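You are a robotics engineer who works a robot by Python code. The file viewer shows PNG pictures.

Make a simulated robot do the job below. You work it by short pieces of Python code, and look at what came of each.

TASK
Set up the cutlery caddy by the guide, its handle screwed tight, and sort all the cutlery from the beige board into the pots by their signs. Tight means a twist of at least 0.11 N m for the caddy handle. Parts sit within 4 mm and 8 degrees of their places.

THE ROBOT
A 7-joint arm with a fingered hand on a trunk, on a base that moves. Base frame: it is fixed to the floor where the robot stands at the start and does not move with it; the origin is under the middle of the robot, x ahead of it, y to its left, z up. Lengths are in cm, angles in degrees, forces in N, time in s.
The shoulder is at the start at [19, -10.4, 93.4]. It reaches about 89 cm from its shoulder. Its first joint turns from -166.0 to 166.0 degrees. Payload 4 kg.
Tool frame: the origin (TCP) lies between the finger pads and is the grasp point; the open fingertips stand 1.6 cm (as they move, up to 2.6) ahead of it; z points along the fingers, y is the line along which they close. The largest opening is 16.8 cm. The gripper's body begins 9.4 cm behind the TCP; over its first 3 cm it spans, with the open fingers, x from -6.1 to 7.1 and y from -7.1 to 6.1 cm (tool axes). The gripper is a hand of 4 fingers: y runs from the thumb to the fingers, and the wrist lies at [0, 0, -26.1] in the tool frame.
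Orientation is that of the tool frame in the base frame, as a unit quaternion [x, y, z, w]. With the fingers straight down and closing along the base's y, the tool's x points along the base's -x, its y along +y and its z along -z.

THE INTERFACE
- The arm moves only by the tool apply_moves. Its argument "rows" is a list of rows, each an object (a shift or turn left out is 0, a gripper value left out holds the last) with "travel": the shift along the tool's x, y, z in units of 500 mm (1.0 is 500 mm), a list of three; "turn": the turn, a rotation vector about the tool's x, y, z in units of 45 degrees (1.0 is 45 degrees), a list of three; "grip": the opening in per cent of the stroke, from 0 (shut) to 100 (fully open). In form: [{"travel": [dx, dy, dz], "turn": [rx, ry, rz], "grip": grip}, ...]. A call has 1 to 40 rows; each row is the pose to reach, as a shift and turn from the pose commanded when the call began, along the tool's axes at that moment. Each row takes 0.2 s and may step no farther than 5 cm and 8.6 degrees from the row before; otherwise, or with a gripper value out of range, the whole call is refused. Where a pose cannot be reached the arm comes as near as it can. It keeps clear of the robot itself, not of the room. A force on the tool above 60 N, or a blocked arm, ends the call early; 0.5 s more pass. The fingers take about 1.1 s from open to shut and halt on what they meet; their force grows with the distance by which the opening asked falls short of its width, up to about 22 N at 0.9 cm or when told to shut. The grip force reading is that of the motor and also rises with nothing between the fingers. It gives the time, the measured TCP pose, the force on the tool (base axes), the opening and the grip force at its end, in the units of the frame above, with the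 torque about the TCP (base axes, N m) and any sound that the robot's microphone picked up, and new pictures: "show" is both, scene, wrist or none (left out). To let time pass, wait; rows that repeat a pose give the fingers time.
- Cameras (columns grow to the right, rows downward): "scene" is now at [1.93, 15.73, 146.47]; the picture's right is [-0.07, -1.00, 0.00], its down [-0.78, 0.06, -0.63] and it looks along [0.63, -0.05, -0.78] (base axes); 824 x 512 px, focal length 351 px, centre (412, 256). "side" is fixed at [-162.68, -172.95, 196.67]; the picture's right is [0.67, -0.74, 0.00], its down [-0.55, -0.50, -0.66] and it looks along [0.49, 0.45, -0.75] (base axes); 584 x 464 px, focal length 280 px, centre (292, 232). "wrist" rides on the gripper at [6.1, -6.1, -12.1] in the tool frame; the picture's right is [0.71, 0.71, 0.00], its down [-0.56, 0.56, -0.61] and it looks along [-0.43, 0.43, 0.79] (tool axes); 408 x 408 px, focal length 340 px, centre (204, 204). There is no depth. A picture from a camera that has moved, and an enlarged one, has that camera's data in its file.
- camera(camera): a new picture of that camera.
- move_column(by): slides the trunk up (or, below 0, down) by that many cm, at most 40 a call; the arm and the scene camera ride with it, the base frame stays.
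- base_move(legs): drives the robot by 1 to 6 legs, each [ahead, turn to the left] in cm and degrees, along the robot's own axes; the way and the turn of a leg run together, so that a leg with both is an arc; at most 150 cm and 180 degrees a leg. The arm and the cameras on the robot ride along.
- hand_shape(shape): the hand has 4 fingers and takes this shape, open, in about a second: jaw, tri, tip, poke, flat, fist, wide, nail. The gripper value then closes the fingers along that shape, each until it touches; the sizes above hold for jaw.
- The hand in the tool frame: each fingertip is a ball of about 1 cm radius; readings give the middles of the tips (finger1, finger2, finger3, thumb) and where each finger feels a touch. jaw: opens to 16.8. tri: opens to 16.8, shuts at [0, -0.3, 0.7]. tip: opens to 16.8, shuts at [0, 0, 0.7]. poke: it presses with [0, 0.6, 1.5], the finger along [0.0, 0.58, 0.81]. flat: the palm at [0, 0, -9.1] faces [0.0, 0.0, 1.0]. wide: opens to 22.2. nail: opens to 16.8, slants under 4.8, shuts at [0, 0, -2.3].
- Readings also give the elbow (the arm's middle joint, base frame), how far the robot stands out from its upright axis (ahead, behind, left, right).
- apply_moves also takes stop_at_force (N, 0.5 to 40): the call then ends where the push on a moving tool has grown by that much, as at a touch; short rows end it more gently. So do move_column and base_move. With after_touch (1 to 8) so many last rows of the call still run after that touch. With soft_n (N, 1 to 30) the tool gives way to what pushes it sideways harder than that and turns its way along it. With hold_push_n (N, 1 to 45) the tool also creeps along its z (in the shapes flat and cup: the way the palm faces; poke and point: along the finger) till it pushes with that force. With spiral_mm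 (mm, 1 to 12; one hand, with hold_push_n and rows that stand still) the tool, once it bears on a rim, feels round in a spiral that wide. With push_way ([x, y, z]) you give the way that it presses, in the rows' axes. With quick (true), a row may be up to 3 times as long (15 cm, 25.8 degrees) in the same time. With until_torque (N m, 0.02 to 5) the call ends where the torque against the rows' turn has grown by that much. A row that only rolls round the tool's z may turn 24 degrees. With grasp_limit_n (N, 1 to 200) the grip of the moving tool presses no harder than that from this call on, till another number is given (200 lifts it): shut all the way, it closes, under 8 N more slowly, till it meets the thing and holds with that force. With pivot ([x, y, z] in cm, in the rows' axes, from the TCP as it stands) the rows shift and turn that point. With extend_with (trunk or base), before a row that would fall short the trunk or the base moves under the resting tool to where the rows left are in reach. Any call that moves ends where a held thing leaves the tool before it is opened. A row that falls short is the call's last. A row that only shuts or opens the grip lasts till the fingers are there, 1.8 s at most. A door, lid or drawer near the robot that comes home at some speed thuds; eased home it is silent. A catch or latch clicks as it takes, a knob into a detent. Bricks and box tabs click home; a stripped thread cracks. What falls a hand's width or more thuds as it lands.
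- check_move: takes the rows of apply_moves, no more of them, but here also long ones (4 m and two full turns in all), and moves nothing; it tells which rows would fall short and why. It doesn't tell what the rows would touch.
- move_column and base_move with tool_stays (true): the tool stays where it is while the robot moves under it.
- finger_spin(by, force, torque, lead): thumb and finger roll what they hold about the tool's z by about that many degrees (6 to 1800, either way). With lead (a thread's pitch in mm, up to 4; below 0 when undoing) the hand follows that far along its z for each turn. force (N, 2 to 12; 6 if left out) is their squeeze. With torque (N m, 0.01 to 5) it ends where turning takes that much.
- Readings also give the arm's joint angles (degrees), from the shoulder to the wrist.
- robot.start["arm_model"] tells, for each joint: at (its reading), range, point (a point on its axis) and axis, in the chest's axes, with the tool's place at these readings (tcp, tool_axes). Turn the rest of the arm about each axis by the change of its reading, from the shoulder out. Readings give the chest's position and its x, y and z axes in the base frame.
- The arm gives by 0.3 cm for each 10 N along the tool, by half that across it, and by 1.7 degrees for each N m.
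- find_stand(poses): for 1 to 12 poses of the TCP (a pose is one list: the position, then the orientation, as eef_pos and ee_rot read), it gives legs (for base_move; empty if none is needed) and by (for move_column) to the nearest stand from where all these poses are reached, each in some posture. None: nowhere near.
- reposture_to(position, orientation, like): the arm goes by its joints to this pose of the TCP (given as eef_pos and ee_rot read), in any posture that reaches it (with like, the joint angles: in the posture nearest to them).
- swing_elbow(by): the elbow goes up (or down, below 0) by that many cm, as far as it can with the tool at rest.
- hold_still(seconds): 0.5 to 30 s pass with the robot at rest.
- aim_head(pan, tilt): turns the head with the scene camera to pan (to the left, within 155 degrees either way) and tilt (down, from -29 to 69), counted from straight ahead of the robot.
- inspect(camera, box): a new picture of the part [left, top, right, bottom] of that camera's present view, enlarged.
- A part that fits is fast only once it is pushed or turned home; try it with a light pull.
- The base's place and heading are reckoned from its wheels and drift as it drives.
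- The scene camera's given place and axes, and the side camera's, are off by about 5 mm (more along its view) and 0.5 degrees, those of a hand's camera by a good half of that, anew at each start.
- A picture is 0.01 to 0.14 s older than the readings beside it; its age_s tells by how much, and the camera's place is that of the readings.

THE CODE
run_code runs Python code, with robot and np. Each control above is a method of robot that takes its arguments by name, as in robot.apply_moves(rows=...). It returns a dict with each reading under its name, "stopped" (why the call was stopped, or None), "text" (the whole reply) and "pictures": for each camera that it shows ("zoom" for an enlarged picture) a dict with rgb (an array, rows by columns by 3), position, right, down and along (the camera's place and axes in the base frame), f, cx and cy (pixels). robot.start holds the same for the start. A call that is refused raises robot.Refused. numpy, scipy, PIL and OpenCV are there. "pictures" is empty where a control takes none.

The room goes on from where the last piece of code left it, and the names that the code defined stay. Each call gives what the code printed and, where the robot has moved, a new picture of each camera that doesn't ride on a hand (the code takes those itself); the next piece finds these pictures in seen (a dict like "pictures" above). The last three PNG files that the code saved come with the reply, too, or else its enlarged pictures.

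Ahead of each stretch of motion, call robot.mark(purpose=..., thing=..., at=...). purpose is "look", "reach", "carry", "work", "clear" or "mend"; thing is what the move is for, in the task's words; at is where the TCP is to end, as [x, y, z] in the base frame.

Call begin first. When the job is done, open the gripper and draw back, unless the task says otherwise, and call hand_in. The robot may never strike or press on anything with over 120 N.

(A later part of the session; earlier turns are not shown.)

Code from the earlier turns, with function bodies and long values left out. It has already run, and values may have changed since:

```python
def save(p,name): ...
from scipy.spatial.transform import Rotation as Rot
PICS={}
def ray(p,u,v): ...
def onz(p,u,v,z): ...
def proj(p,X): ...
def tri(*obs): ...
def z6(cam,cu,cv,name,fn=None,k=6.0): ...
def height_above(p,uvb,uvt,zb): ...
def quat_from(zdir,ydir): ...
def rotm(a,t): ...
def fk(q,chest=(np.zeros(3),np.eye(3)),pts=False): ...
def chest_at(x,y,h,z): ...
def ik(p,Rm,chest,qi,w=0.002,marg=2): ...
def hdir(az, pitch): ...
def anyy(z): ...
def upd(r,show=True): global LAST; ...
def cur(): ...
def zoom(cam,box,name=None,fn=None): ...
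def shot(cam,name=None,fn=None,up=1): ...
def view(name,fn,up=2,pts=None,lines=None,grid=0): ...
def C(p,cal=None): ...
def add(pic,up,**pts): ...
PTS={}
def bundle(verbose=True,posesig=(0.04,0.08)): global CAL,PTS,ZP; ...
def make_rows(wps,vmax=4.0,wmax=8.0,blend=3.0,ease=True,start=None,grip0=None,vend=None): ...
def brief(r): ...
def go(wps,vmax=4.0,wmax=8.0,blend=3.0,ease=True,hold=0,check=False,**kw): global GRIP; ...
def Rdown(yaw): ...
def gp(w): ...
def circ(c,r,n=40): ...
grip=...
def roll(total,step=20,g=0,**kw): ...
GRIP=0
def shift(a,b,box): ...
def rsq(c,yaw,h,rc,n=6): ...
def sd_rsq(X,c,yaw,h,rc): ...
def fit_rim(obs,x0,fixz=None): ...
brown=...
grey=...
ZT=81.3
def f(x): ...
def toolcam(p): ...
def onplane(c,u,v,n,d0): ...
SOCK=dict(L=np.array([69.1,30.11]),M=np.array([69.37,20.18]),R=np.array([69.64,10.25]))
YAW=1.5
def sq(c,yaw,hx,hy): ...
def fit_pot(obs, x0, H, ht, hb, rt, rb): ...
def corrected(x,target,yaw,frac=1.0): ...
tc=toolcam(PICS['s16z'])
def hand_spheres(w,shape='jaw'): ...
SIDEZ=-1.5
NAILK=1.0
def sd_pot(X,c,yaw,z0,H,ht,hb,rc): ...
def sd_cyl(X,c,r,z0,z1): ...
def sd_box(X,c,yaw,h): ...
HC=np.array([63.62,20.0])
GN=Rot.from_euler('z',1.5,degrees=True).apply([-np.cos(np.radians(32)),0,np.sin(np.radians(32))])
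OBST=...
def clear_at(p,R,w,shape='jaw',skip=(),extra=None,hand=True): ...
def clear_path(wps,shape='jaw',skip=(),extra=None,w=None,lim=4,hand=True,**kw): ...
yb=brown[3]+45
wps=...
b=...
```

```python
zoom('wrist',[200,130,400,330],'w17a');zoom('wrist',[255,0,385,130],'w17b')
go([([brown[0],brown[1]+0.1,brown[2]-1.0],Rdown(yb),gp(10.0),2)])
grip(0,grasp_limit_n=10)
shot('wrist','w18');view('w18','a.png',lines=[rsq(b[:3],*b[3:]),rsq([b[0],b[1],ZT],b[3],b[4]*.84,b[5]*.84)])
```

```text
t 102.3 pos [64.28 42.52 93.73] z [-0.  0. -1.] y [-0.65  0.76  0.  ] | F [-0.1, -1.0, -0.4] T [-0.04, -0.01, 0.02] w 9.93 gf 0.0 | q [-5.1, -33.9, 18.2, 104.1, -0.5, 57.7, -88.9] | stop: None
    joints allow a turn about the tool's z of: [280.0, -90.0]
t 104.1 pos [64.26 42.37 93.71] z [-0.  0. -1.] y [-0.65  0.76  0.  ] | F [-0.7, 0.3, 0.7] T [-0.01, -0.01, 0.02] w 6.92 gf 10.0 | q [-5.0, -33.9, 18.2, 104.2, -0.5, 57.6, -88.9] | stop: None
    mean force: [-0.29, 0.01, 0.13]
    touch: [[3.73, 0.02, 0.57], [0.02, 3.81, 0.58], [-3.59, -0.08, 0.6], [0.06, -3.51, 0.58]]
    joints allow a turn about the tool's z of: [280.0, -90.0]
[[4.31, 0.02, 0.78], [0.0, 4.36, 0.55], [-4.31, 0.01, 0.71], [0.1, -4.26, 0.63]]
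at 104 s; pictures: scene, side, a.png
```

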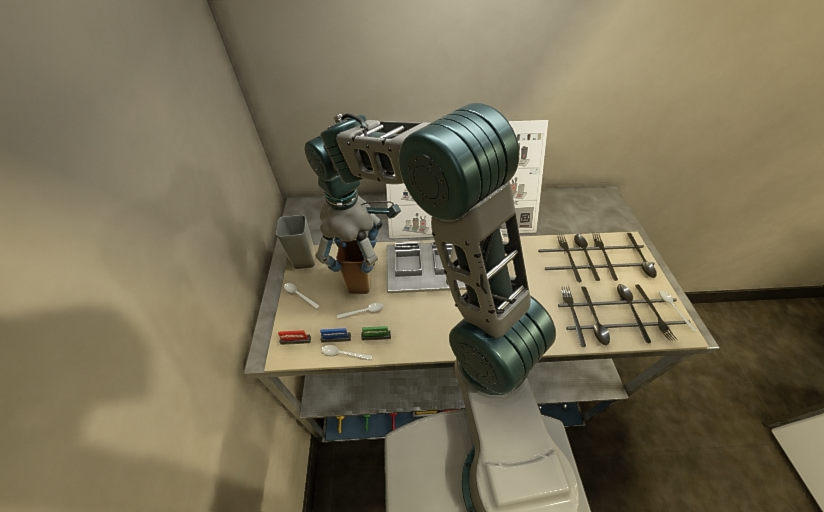

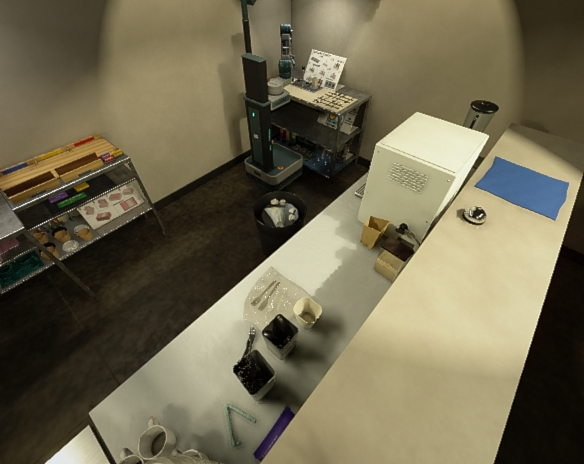

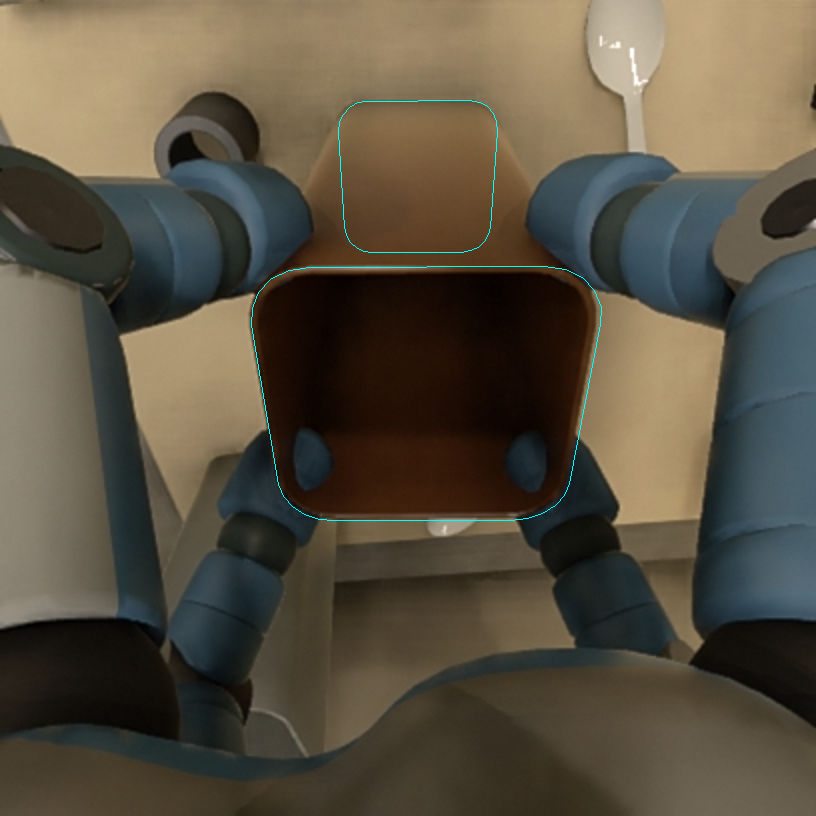

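```python
def pot_spheres(c,yaw,H,ht,hb):
    p,R=cur();S=[]
    for t in np.linspace(0.03,0.97,6):
        h=hb+(ht-hb)*t-0.4
        for X in rsq([c[0],c[1],ZT+t*H],yaw,h,0.7,n=3): S.append(np.r_[R.inv().apply(X-p),0.4])
        for X in sq([c[0],c[1],ZT+t*H],yaw+45,h/2**.5,h/2**.5): S.append(np.r_[R.inv().apply(X-p),0.4])
    return np.array(S)
p,R=cur();zg=p[2];S_=SOCK['M'];ex=pot_spheres(brown,brown[3],13.3,3.23,2.7)
wps=[(p+[0,0,3.2],R,0,2),(p+[0.8,-1,5.6],Rdown(42),0,2.5),([72,30,zg+5.6],Rdown(45),0),([72.3,22,zg+5.4],Rdown(46.5),0,3),([S_[0]+0.1,S_[1],zg+4.5],Rdown(46.5),0,1.5)]
robot.mark(purpose='carry',thing='brown pot',at=[S_[0],S_[1],zg+1.19])
if clear_path(wps,skip=('brown','table'),extra=ex,w=7.0,blend=2)>0.5:
    go(wps,blend=2)
    zf=ZT+cur()[0][2]-zg
    ln=[rsq([*S_,zf],YAW,2.7,1.0),rsq([*S_,zf+13.3],YAW,3.23,1.15),sq([*S_,ZP],YAW,3.35,3.35)]
    zoom('wrist',[80,10,340,270],'w19');view('w19','a.png',lines=ln)
    z6('scene',450,245,'s19',k=7);view('s19','b.png',up=1.3,lines=ln)
```

```text
13 rows; clearances: {'rod': (2.0, 12), 'knob': (1.0, 12), 'cup': (2.6, 4), 'plate': (3.3, 12), 'sockets': (0.9, 12)}
t 107.2 pos [69.46 20.31 98.18] z [ 0.  0. -1.] y [-0.73  0.69 -0.  ] | F [1.2, 0.1, -0.7] T [0.0, 0.02, -0.02] w 6.93 gf 10.2 | q [16.4, -29.0, 8.8, 107.3, 0.1, 63.7, -121.4] | stop: None
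    touch: [[3.62, 0.02, 0.62], [0.0, 3.84, 0.61], [-3.58, 0.02, 0.6], [-0.01, -3.55, 0.6]]
    joints allow a turn about the tool's z of: [310.0, -50.0]
at 107 s; pictures: scene, side, a.png, b.png
```

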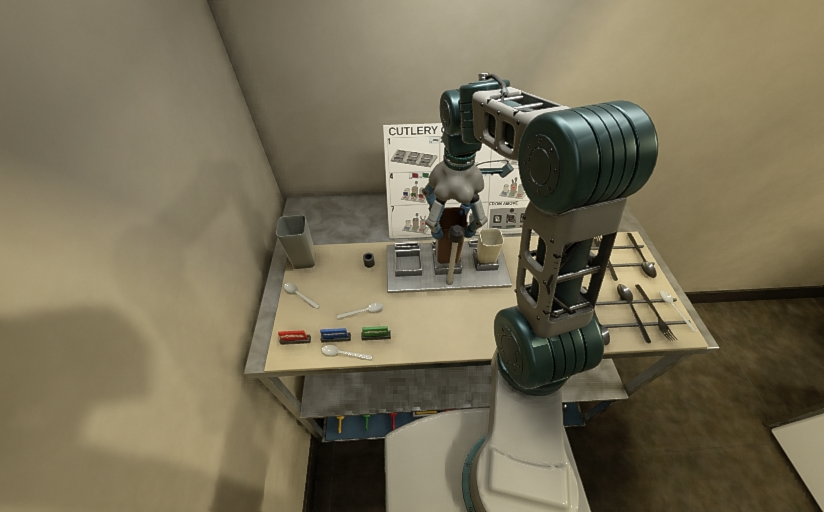

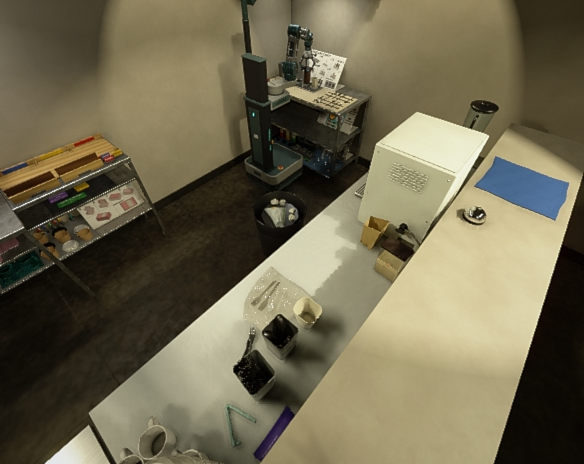

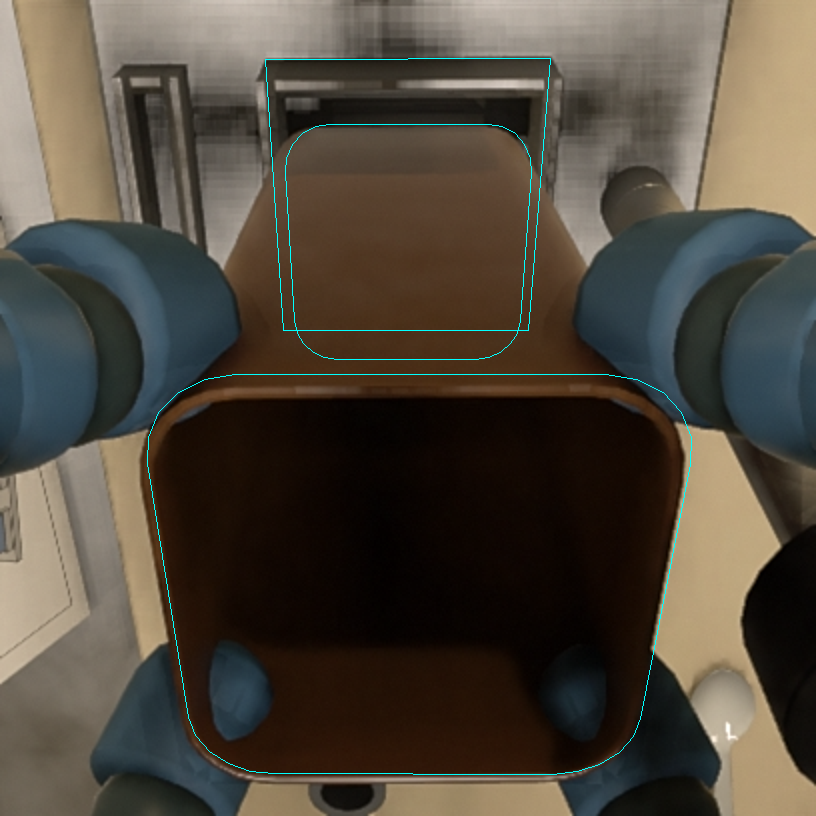

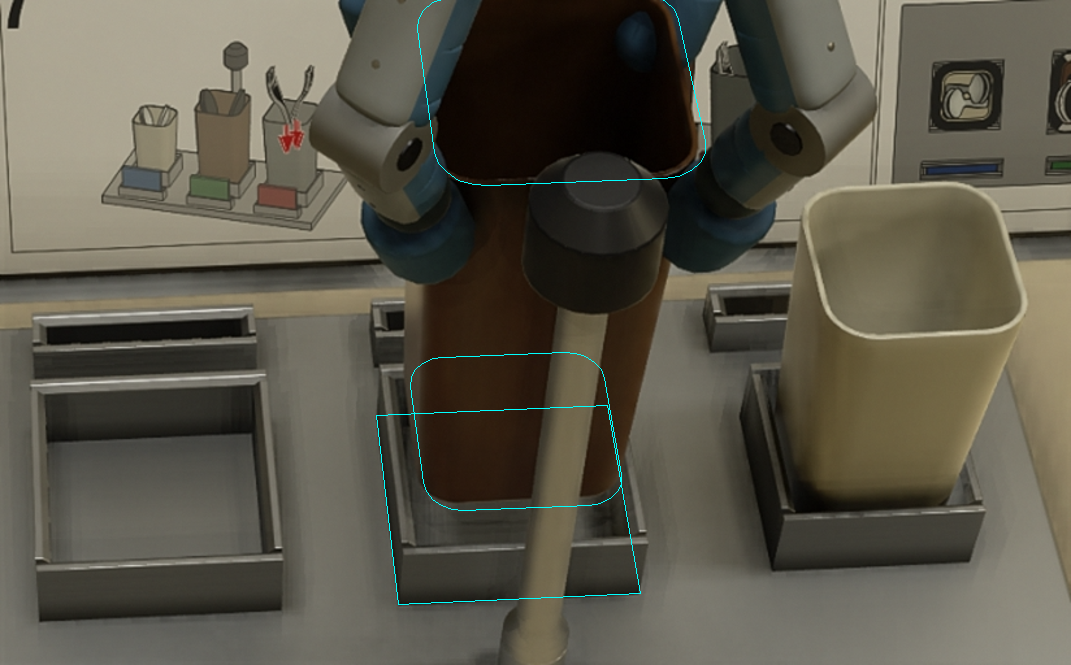

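```python
p,R=cur();pt=np.array([p[0]-0.14,p[1]-0.08,zg+1.19])
r=go([(pt+[0,0,2.7],R,0,0.5),(pt+[0,0,-0.6],R,0,0.45)],blend=0,ease=False,stop_at_force=4)
print('short of the floor by',cur()[0][2]-pt[2])
z6('scene',450,245,'s20','a.png',k=7)
```

```text
t 109.7 pos [69.28 20.23 94.87] z [ 0.  0. -1.] y [-0.73  0.69 -0.  ] | F [-0.2, 0.0, 1.5] T [0.01, 0.04, -0.03] w 6.92 gf 9.9 | q [16.9, -29.5, 11.4, 111.1, 0.0, 57.4, -121.3] | stop: stopped in row 9: the force on the tool changed by as much as was asked; the commanded pose now lies on the row's line, as far along as the tool got
    touch: [[3.66, 0.04, 0.61], [-0.02, 3.7, 0.56], [-3.54, -0.07, 0.61], [0.0, -3.65, 0.53]]
    joints allow a turn about the tool's z of: [310.0, -50.0]
    stopped in row 9: the force on the tool changed by as much as was asked; the commanded pose now lies on the row's line, as far along as the tool got
short of the floor by -0.029999999999986926
at 110 s; pictures: scene, side, a.png
```

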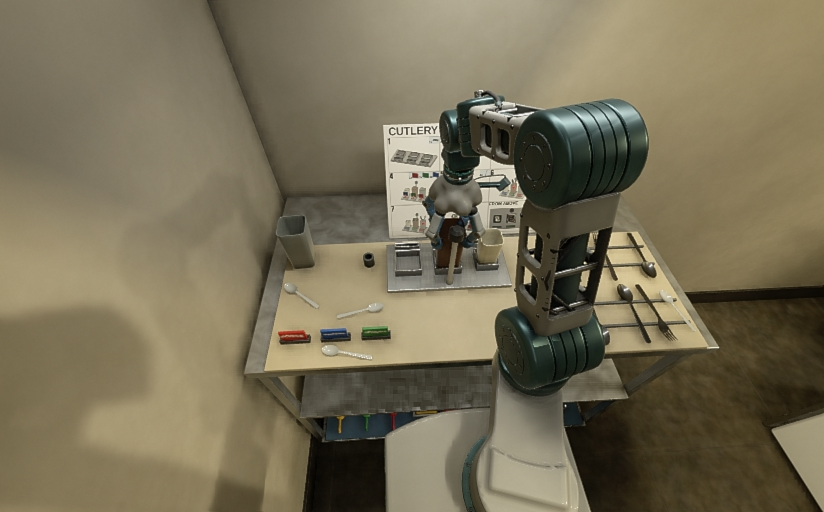

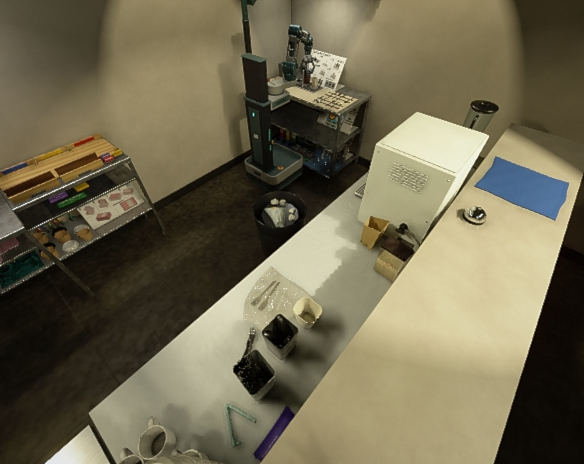

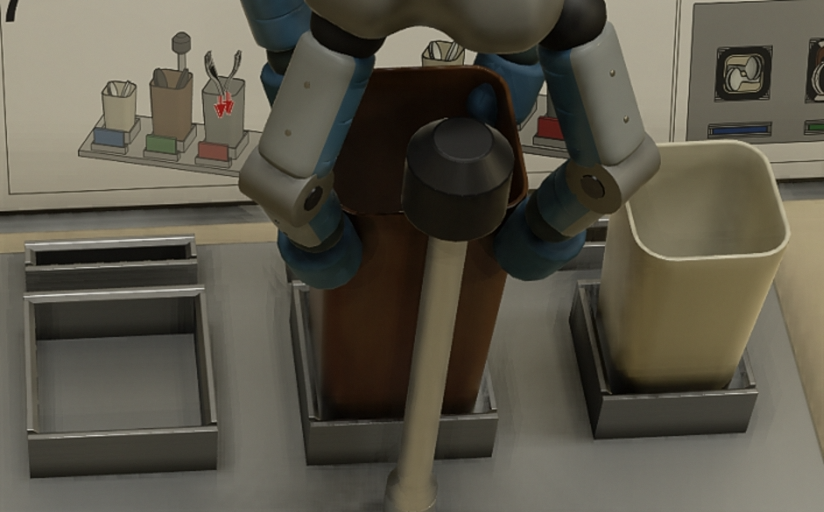

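```python
OBST['brown']=lambda X:sd_pot(X,SOCK['M'],YAW,ZP,13.3,3.23,2.7,1.1)
robot.mark(purpose='clear',thing='brown pot',at=[69.3,20.2,99.5])
grip(gp(9.8))
p,R=cur();yg=grey[3]+45
robot.mark(purpose='reach',thing='grey pot',at=[grey[0],grey[1],grey[2]-1.0])
wps=[(p+[0,0,3.6],R,gp(10),2.5),([73.5,21.5,102],R,gp(10),3),([73.5,34,102],Rdown(48),gp(10.5)),([grey[0],grey[1]-3,grey[2]+4.6],Rdown(yg),gp(11.3)),([grey[0],grey[1],grey[2]+3.8],Rdown(yg),gp(11.3),3)]
go(wps,check=True)
if clear_path(wps)>0.5:
    go(wps);shot('wrist','w21');b=grey;view('w21','a.png',lines=[rsq(b[:3],*b[3:]),rsq([b[0],b[1],ZT],b[3],b[4]*.84,b[5]*.84)])
```

```text
t 110.8 pos [69.24 20.24 94.84] z [ 0.  0. -1.] y [-0.73  0.69 -0.  ] | F [0.2, -0.3, 0.0] T [0.0, 0.01, -0.02] w 9.79 gf 0.0 | q [16.9, -29.6, 11.3, 111.3, 0.1, 57.3, -121.3] | stop: None
    mean force: [-0.08, -0.01, 0.27]
    joints allow a turn about the tool's z of: [310.0, -50.0]
[[5.8, 0.01, 0.72], [-0.04, 5.85, 0.58], [-5.8, 0.05, 0.69], [-0.06, -5.87, 0.65]]
14 rows: every row is in reach
fingertips at the last pose, as now bent (base frame): [[68.7, 52.6, 97.7], [67.9, 60.8, 97.8], [76.0, 61.6, 97.7], [76.9, 53.4, 97.8]]
14 rows; clearances: {'rod': (2.8, 0), 'knob': (2.0, 1), 'cream': (3.6, 0), 'brown': (0.9, 0), 'grey': (3.0, 12)}
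t 114.1 pos [72.38 57.14 98.46] z [-0.  0. -1.] y [-0.77  0.63  0.  ] | F [-0.6, 0.9, -0.2] T [-0.02, 0.0, 0.0] w 11.11 gf 0.0 | q [-24.3, -14.9, 50.4, 42.3, -4.5, 87.4, -94.6] | stop: None
    joints allow a turn about the tool's z of: [300.0, -100.0]
at 114 s; pictures: scene, side, a.png
```

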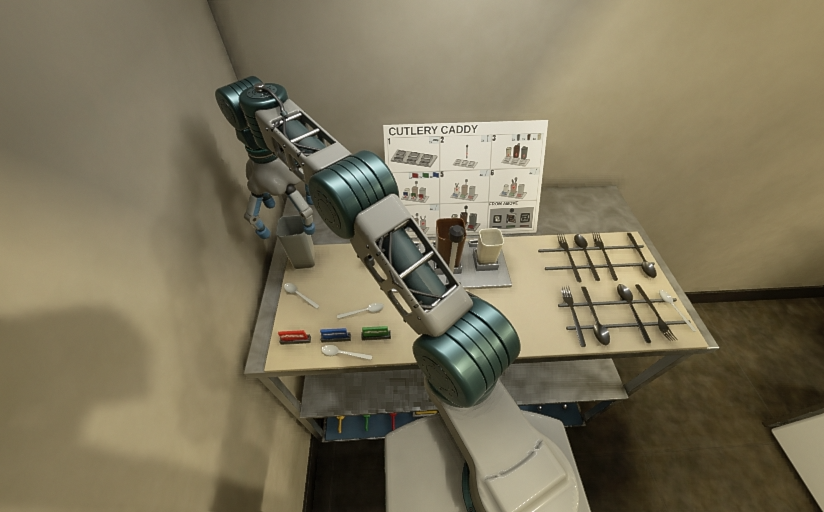

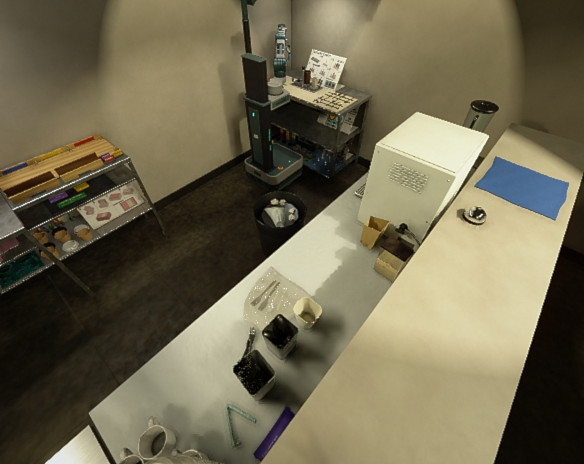

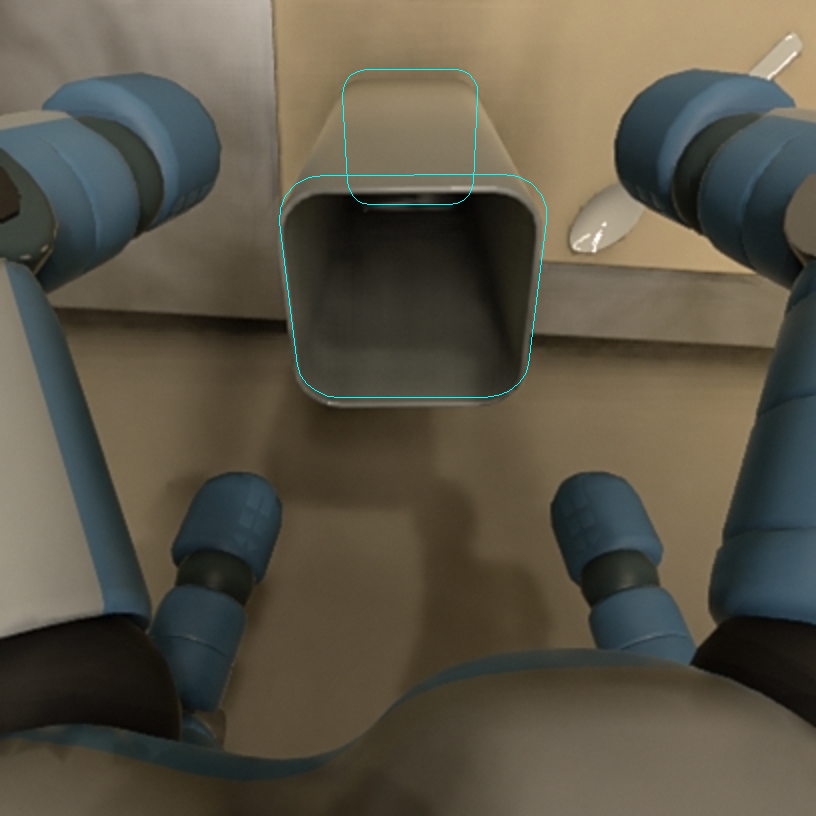

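```python
grey[0]+=0.07;grey[1]+=0.28
go([([grey[0],grey[1],grey[2]-1.0],Rdown(yg),gp(10.0),2)])
r=grip(0,grasp_limit_n=10)
p,R=cur();zg=p[2];S_=SOCK['L'];ex=pot_spheres(grey,grey[3],13.3,3.23,2.7)
wps=[(p+[0,0,3.0],R,0,2),(p+[-0.5,-2,5.6],Rdown(50),0,2.5),([S_[0]+0.3,S_[1]+2.5,zg+5.5],Rdown(46.5),0),([S_[0],S_[1],zg+4.5],Rdown(46.5),0,1.5)]
if 6.5<r['width']<7.5 and clear_path(wps,skip=('grey','table'),extra=ex,w=7.0,blend=2)>0.5:
    robot.mark(purpose='carry',thing='grey pot',at=[S_[0],S_[1],zg+1.19])
    go(wps,blend=2)
    zf=ZT+cur()[0][2]-zg
    ln=[rsq([*S_,zf],YAW,2.7,1.0),rsq([*S_,zf+13.3],YAW,3.23,1.15),sq([*S_,ZP],YAW,3.35,3.35)]
    zoom('wrist',[80,10,340,270],'w22');view('w22','a.png',lines=ln)
    z6('scene',420,245,'s22',k=7);view('s22','b.png',up=1.3,lines=ln)
```

```text
t 115.4 pos [72.38 57.42 93.75] z [ 0.  0. -1.] y [-0.78  0.63  0.  ] | F [-0.2, -0.5, -0.9] T [-0.01, 0.01, 0.0] w 9.95 gf 0.1 | q [-21.4, -19.6, 51.5, 49.6, 0.4, 78.7, -97.6] | stop: None
    joints allow a turn about the tool's z of: [320.0, -120.0]
t 117.2 pos [72.29 57.37 93.65] z [ 0.  0. -1.] y [-0.78  0.63  0.  ] | F [0.3, 0.1, 0.3] T [-0.02, 0.01, 0.01] w 7.02 gf 9.9 | q [-21.5, -19.6, 51.6, 49.5, 0.5, 78.6, -97.7] | stop: None
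    mean force: [-0.01, -0.1, 0.1]
    touch: [[3.56, 0.03, 0.58], [0.04, 3.67, 0.6], [-3.71, -0.04, 0.56], [0.02, -3.59, 0.66]]
    joints allow a turn about the tool's z of: [320.0, -120.0]
[[4.35, 0.04, 0.57], [0.02, 4.36, 0.57], [-4.36, -0.06, 0.73], [-0.01, -4.28, 0.57]]
12 rows; clearances: {'guide': (3.8, 0), 'knob': (2.6, 11), 'cup': (2.5, 6), 'plate': (3.3, 11), 'sockets': (0.9, 11), 'brown': (2.9, 11)}
t 120.0 pos [69.22 30.14 98.27] z [ 0. -0. -1.] y [-0.72  0.69 -0.01] | F [0.1, 0.4, -0.5] T [-0.01, 0.01, 0.03] w 6.98 gf 10.0 | q [7.6, -32.1, 12.9, 101.8, 0.7, 65.4, -110.1] | stop: None
    touch: [[3.56, -0.05, 0.63], [0.01, 3.68, 0.66], [-3.66, 0.02, 0.61], [-0.03, -3.61, 0.65]]
    joints allow a turn about the tool's z of: [300.0, -60.0]
at 120 s; pictures: scene, side, a.png, b.png
```

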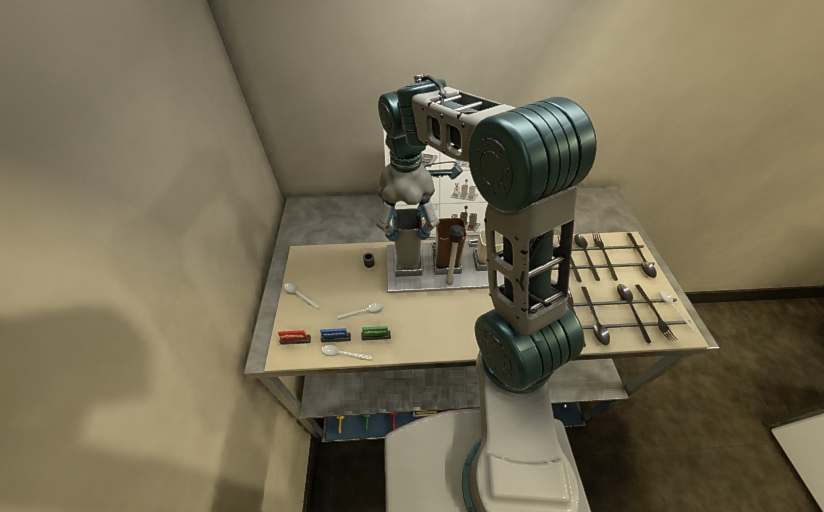

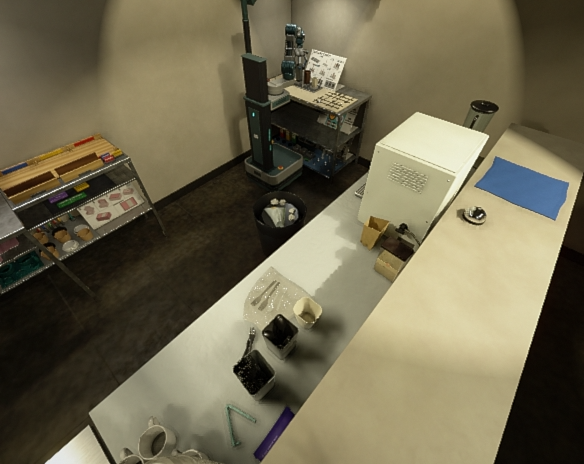

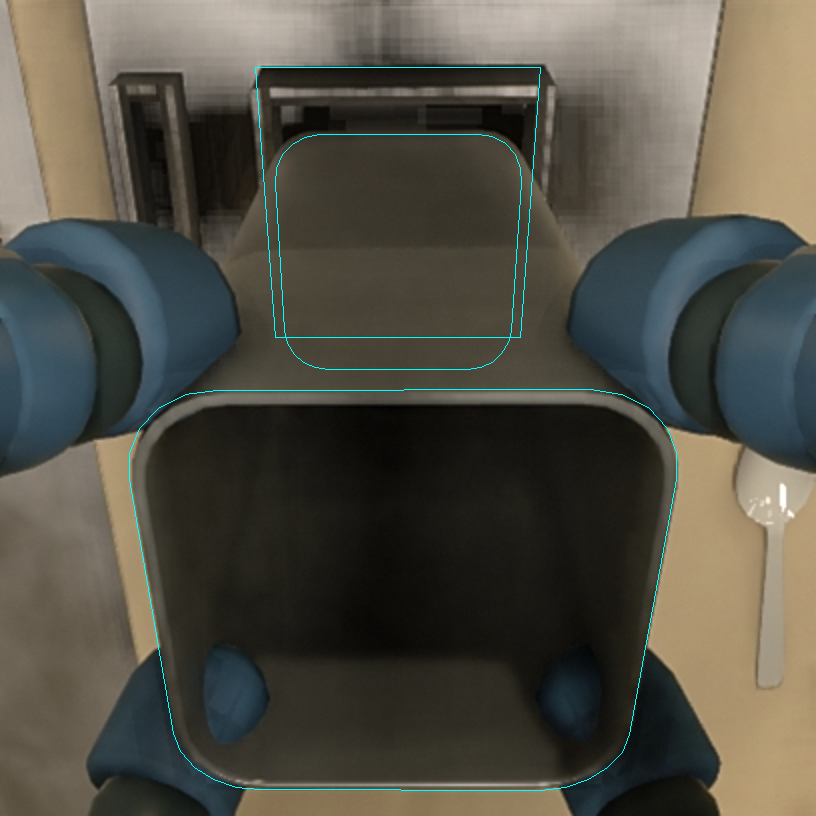

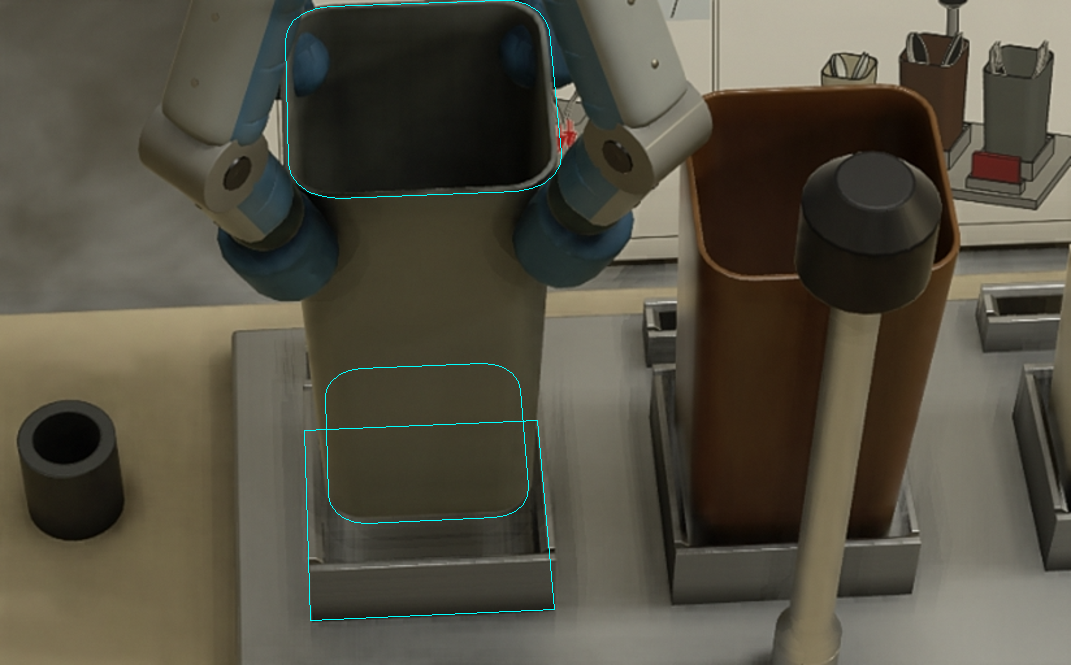

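```python
p,R=cur();pt=np.array([p[0]-0.03,p[1]+0.02,zg+1.19])
r=go([(pt+[0,0,2.7],R,0,0.6),(pt+[0,0,-0.6],R,0,0.45)],blend=0,ease=False,stop_at_force=4)
print('short of the floor by',cur()[0][2]-pt[2])
z6('scene',335,322,'s23B','a.png')
```

```text
t 122.5 pos [69.07 30.25 94.91] z [ 0.   -0.01 -1.  ] y [-0.72  0.69 -0.01] | F [-0.1, -1.2, 0.2] T [-0.01, 0.04, 0.04] w 6.96 gf 9.6 | q [7.9, -32.7, 15.8, 105.2, 0.7, 59.1, -109.8] | stop: stopped in row 9: the force on the tool changed by as much as was asked; the commanded pose now lies on the row's line, as far along as the tool got
    touch: [[3.59, 0.01, 0.61], [0.08, 3.71, 0.57], [-3.72, -0.02, 0.61], [0.01, -3.64, 0.61]]
    joints allow a turn about the tool's z of: [300.0, -60.0]
    stopped in row 9: the force on the tool changed by as much as was asked; the commanded pose now lies on the row's line, as far along as the tool got
short of the floor by 0.06999999999999318
at 122 s; pictures: scene, side, a.png
```

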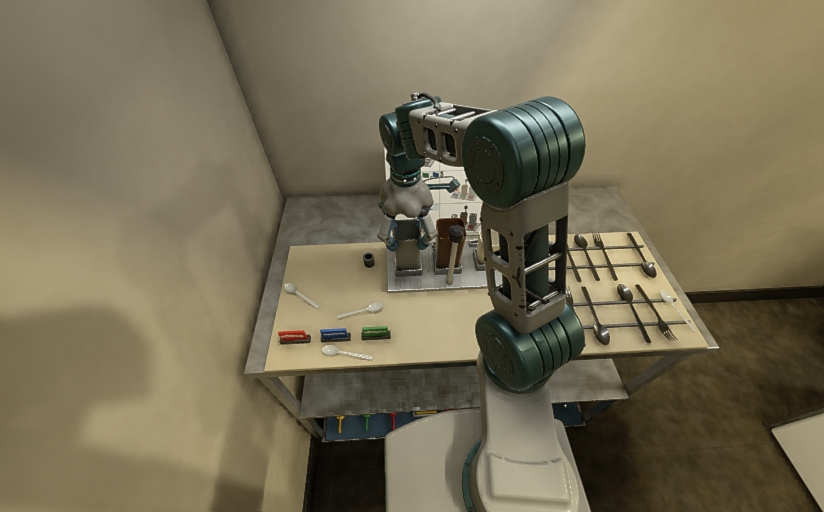

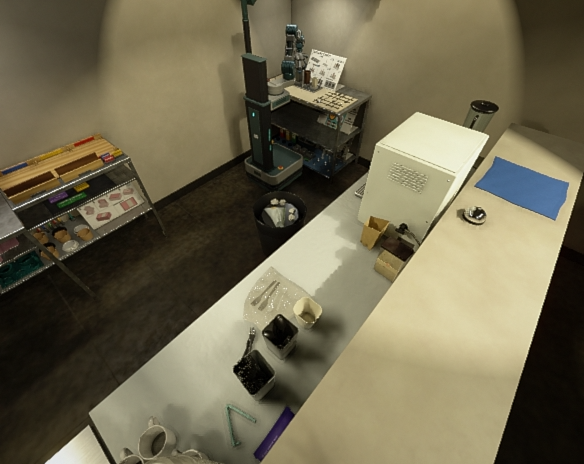

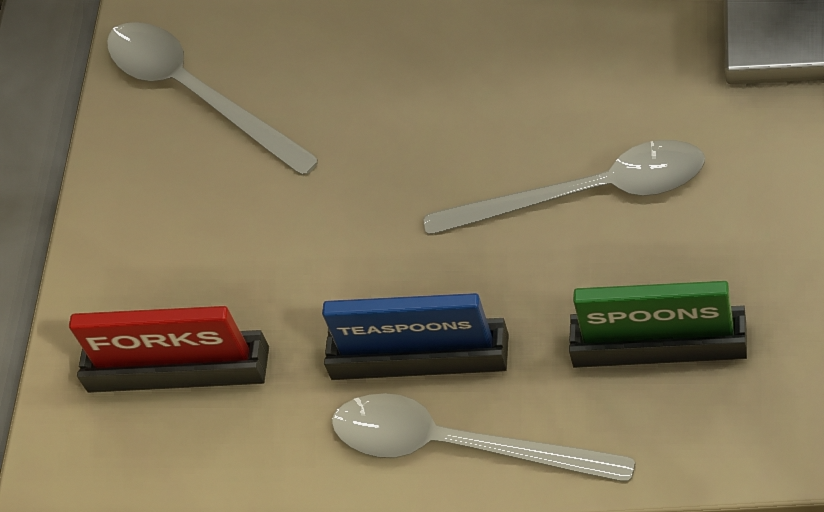

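```python
OBST['grey']=lambda X:sd_pot(X,SOCK['L'],YAW,ZP,13.3,3.23,2.7,1.1)
c=C(PICS['w5b'])
print('slot height',height_above(c,(252/2,121/2),(221/2,141/2),ZP),'socket',height_above(c,(450/2,259/2),(408/2,298/2),ZP))
print('slot floor far-left inner',onz(c,131/2,435/2,ZP),'far-right',onz(c,250/2,182/2,ZP))
c=C(PICS['w12a']);print('M floor',onz(c,659/2,359/2,ZP),height_above(c,(668/2,32/2),(692/2,45/2),ZP))
c=C(PICS['s8base']);print('height',height_above(c,(683,161),(688,140),ZP))
c=C(PICS['w2c']);print('green top corners',[onz(c,u/2,v/2,85.65) for u,v in[(560,159),(587,163),(487,424),(515,427)]])
print('holder',[onz(c,u/2,v/2,ZT) for u,v in[(495,55),(568,60),(423,352)]],height_above(c,(495/2,55/2),(508/2,76/2),ZT))
SLOT=dict(L=np.array([75.06,30.27]),M=np.array([75.33,20.35]),R=np.array([75.60,10.43]))
def Rsign(tilt,yaw=46.5): # wrist leaning outward (+x) by tilt
    return Rot.from_rotvec(np.radians(tilt)*np.array([-np.sin(np.radians(YAW)),np.cos(np.radians(YAW)),0]))*Rdown(yaw)
for key in 'LMR':
  for tilt in (0,5,8,10,12,15,18):
    R=Rsign(tilt);out=[]
    for zb,w in((84.6,2.0),(83.4,2.0),(83.4,3.0),(82.5,3.0)):
        piv=np.array([*SLOT[key],84.2]);p=piv+R.apply([0,0,-(3.35+0.6+zb-84.2)])
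        cl=clear_at(p,R,w);k=min(('grey','brown','cream'),key=cl.get);out.append(round(cl[k],2))
    print(key,tilt,out,'guide',round(cl['guide'],1))
```

```text
slot height (array([75.87, 27.03, 82.49]), array([75.84, 27.05, 83.86])) socket (array([72.5 , 26.81, 82.49]), array([72.5 , 26.81, 84.84]))
slot floor far-left inner [75.3  33.06 82.49] far-right [75.51 27.89 82.49]
M floor [75.8  17.58 82.49] (array([74.55, 23.6 , 82.49]), array([74.55, 23.61, 83.75]))
height (array([74.92,  7.23, 82.49]), array([74.93,  7.26, 83.9 ]))
green top corners [array([50.52, 34.82, 85.65]), array([50.01, 34.83, 85.65]), array([50.38, 40.22, 85.65]), array([49.8 , 40.21, 85.65])]
holder [array([50.99, 34.37, 81.3 ]), array([49.52, 34.29, 81.3 ]), array([50.79, 40.78, 81.3 ])] (array([50.99, 34.37, 81.3 ]), array([50.99, 34.37, 82.58]))
L 0 [-0.8, -0.84, -0.79, -0.88] guide 4.0
L 5 [-0.4, -0.4, -0.39, -0.39] guide 3.7
L 8 [-0.14, -0.18, -0.19, -0.22] guide 3.4
L 10 [0.07, -0.02, -0.03, -0.1] guide 3.1
L 12 [0.29, 0.16, 0.14, 0.04] guide 2.8
L 15 [0.64, 0.45, 0.4, 0.26] guide 2.4
L 18 [1.02, 0.76, 0.69, 0.49] guide 2.0
M 0 [-0.81, -0.84, -0.8, -0.89] guide 3.9
M 5 [-0.41, -0.41, -0.4, -0.4] guide 3.7
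M 8 [-0.14, -0.19, -0.19, -0.23] guide 3.3
M 10 [0.06, -0.03, -0.04, -0.1] guide 3.1
M 12 [0.28, 0.15, 0.13, 0.03] guide 2.8
M 15 [0.64, 0.44, 0.4, 0.26] guide 2.4
M 18 [1.02, 0.76, 0.69, 0.49] guide 2.0
R 0 [-0.25, -0.16, -0.1, -0.04] guide 3.9
R 5 [0.16, 0.16, 0.17, 0.19] guide 3.7
R 8 [0.45, 0.37, 0.38, 0.36] guide 3.3
R 10 [0.66, 0.54, 0.53, 0.48] guide 3.1
R 12 [0.88, 0.71, 0.7, 0.62] guide 2.8
R 15 [1.22, 1.0, 0.96, 0.83] guide 2.4
R 18 [1.57, 1.3, 1.24, 1.06] guide 2.0
at 122 s; pictures: none, as the robot has not moved
```

```python
SIGN=dict(red=(PTS['rL']+PTS['rR'])/2,green=(PTS['gL']+PTS['gR'])/2,blue=(PTS['bL']+PTS['bR'])/2);print(SIGN)
robot.mark(purpose='clear',thing='grey pot',at=[69.1,30.2,99])
grip(gp(9.8))
p,R=cur();s_=SIGN['red'];R=Rdown(46.5)
robot.mark(purpose='reach',thing='FORKS sign',at=[s_[0],s_[1],85.35])
wps=[(p+[0,0,3.4],R,gp(10),2.5),(p+[-1.5,4,5.0],R,gp(10),3),([60,45,98.5],R,gp(8)),([s_[0]+0.5,s_[1]-0.6,91],R,gp(5.5)),([s_[0],s_[1],88.6],R,gp(5),2.5)]
if clear_path(wps)>0.5:
    go(wps);shot('wrist','w23')
    def box(c,yaw,hx,hy,h):
        t=sq(c,yaw,hx,hy);b=t-[0,0,h];return [t,b]+[[t[i],b[i]] for i in range(4)]
    zoom('wrist',[125,50,285,210],'w23a');view('w23a','b.png',lines=box([s_[0],s_[1],85.65],YAW,0.28,2.69,4.35));view('w23','a.png')
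```

```text
{'red': array([49.64, 55.35, 85.64]), 'green': array([50.12, 37.56, 85.64]), 'blue': array([49.88, 46.43, 85.64])}
t 123.7 pos [69.08 30.28 94.9 ] z [ 0. -0. -1.] y [-0.72  0.69 -0.01] | F [0.4, 0.2, -0.3] T [-0.01, 0.02, 0.01] w 9.7 gf 0.1 | q [7.9, -32.7, 15.8, 105.3, 0.7, 59.0, -109.7] | stop: None
    mean force: [-0.08, -0.35, 0.37]
    joints allow a turn about the tool's z of: [300.0, -60.0]
[[5.86, 0.01, 0.61], [-0.08, 5.79, 0.64], [-5.81, -0.02, 0.57], [-0.01, -5.9, 0.61]]
13 rows; clearances: {'rod': (3.1, 0), 'knob': (2.0, 0), 'brown': (2.0, 0), 'grey': (0.7, 1)}
t 126.7 pos [49.53 55.4  88.54] z [-0.01  0.   -1.  ] y [-0.72  0.69  0.01] | F [0.1, -0.1, 0.8] T [0.0, 0.02, 0.0] w 5.11 gf 0.0 | q [-20.1, -43.6, 22.2, 109.9, -0.5, 47.8, -69.7] | stop: None
    joints allow a turn about the tool's z of: [260.0, -100.0]
at 127 s; pictures: scene, side, b.png, a.png
```

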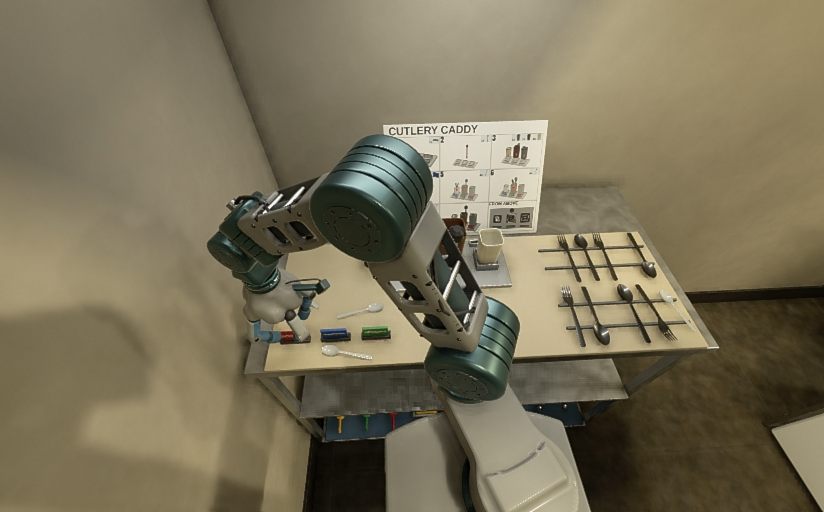

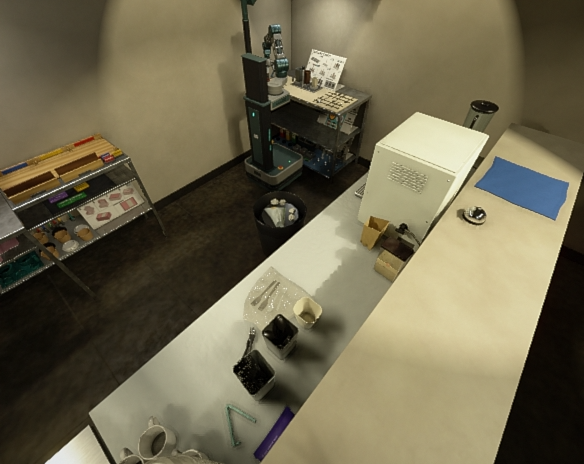

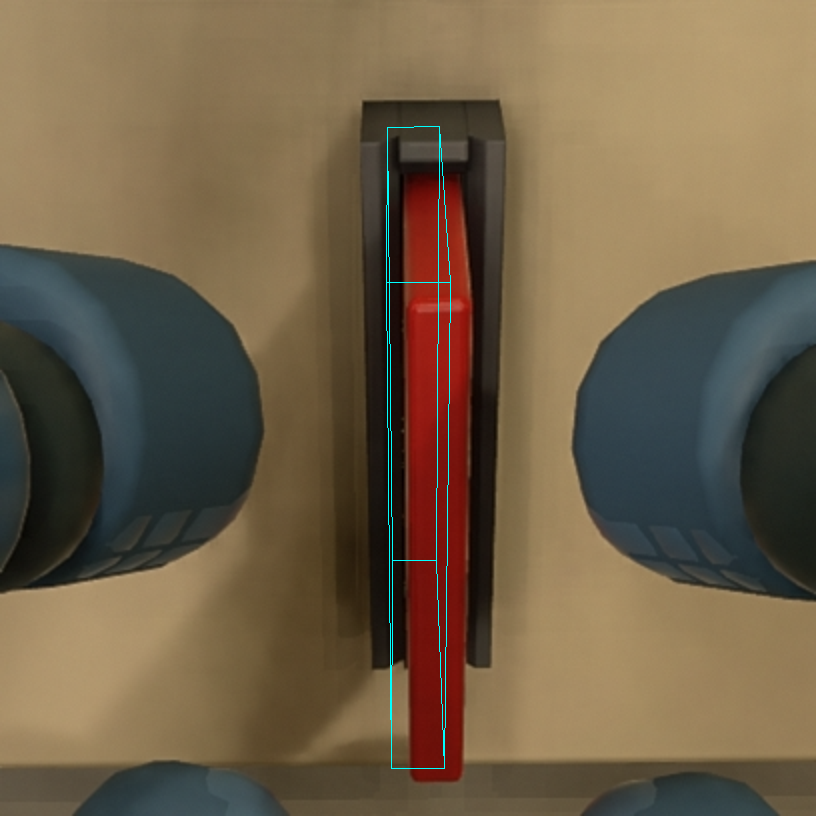

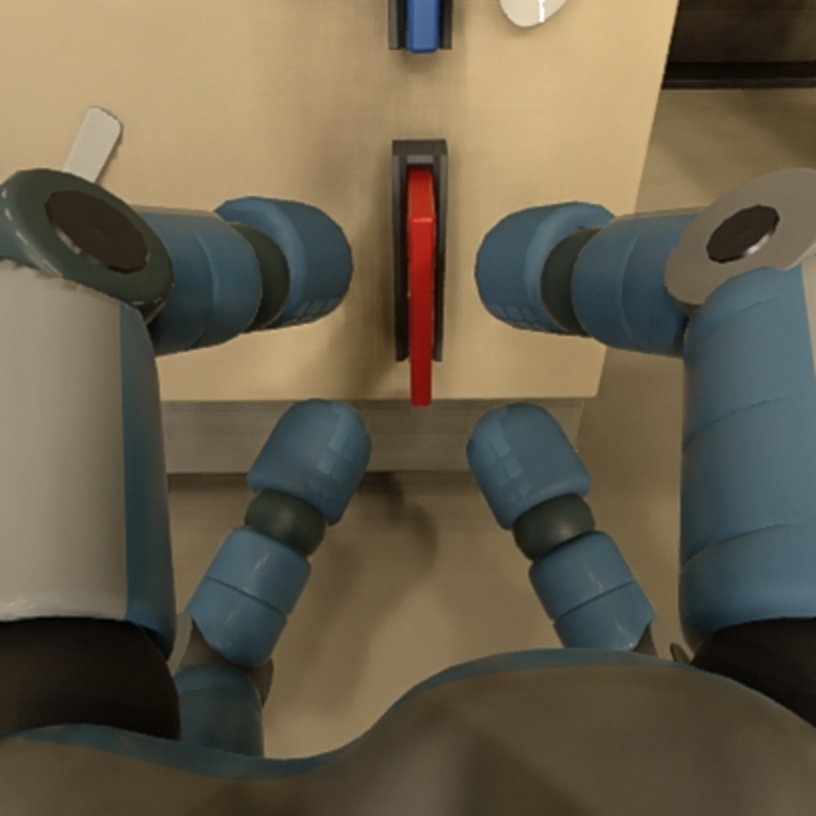

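```python
go([([49.47,55.5,85.35],Rdown(46.5),gp(3.6),1.5)])
r=grip(0,grasp_limit_n=6)
zoom('wrist',[110,70,310,270],'w24');view('w24','a.png',lines=box([49.47,55.5,85.65],YAW,0.28,2.69,4.35))
```

```text
t 128.1 pos [49.57 55.53 85.31] z [ 0.  0. -1.] y [-0.72  0.69  0.  ] | F [-0.5, -0.3, 0.1] T [0.03, -0.01, -0.01] w 3.9 gf 0.3 | q [-20.3, -44.0, 26.4, 111.1, 0.1, 42.4, -69.8] | stop: None
    joints allow a turn about the tool's z of: [260.0, -100.0]
t 129.9 pos [49.54 55.56 85.26] z [ 0.  0. -1.] y [-0.72  0.69  0.  ] | F [0.7, 0.0, 1.0] T [0.0, -0.01, -0.01] w 1.31 gf 6.2 | q [-20.3, -44.0, 26.5, 111.1, 0.1, 42.3, -69.7] | stop: None
    mean force: [-0.12, 0.2, 0.36]
    touch: [[1.01, -0.47, 0.53], [-0.53, 0.99, 0.75], [-1.0, 0.44, 0.6], [0.45, -0.86, 0.67]]
    joints allow a turn about the tool's z of: [260.0, -100.0]
[[1.57, -0.01, 0.64], [-0.02, 1.5, 0.55], [-1.49, 0.01, 0.59], [-0.06, -1.38, 0.58]]
at 130 s; pictures: scene, side, a.png
```

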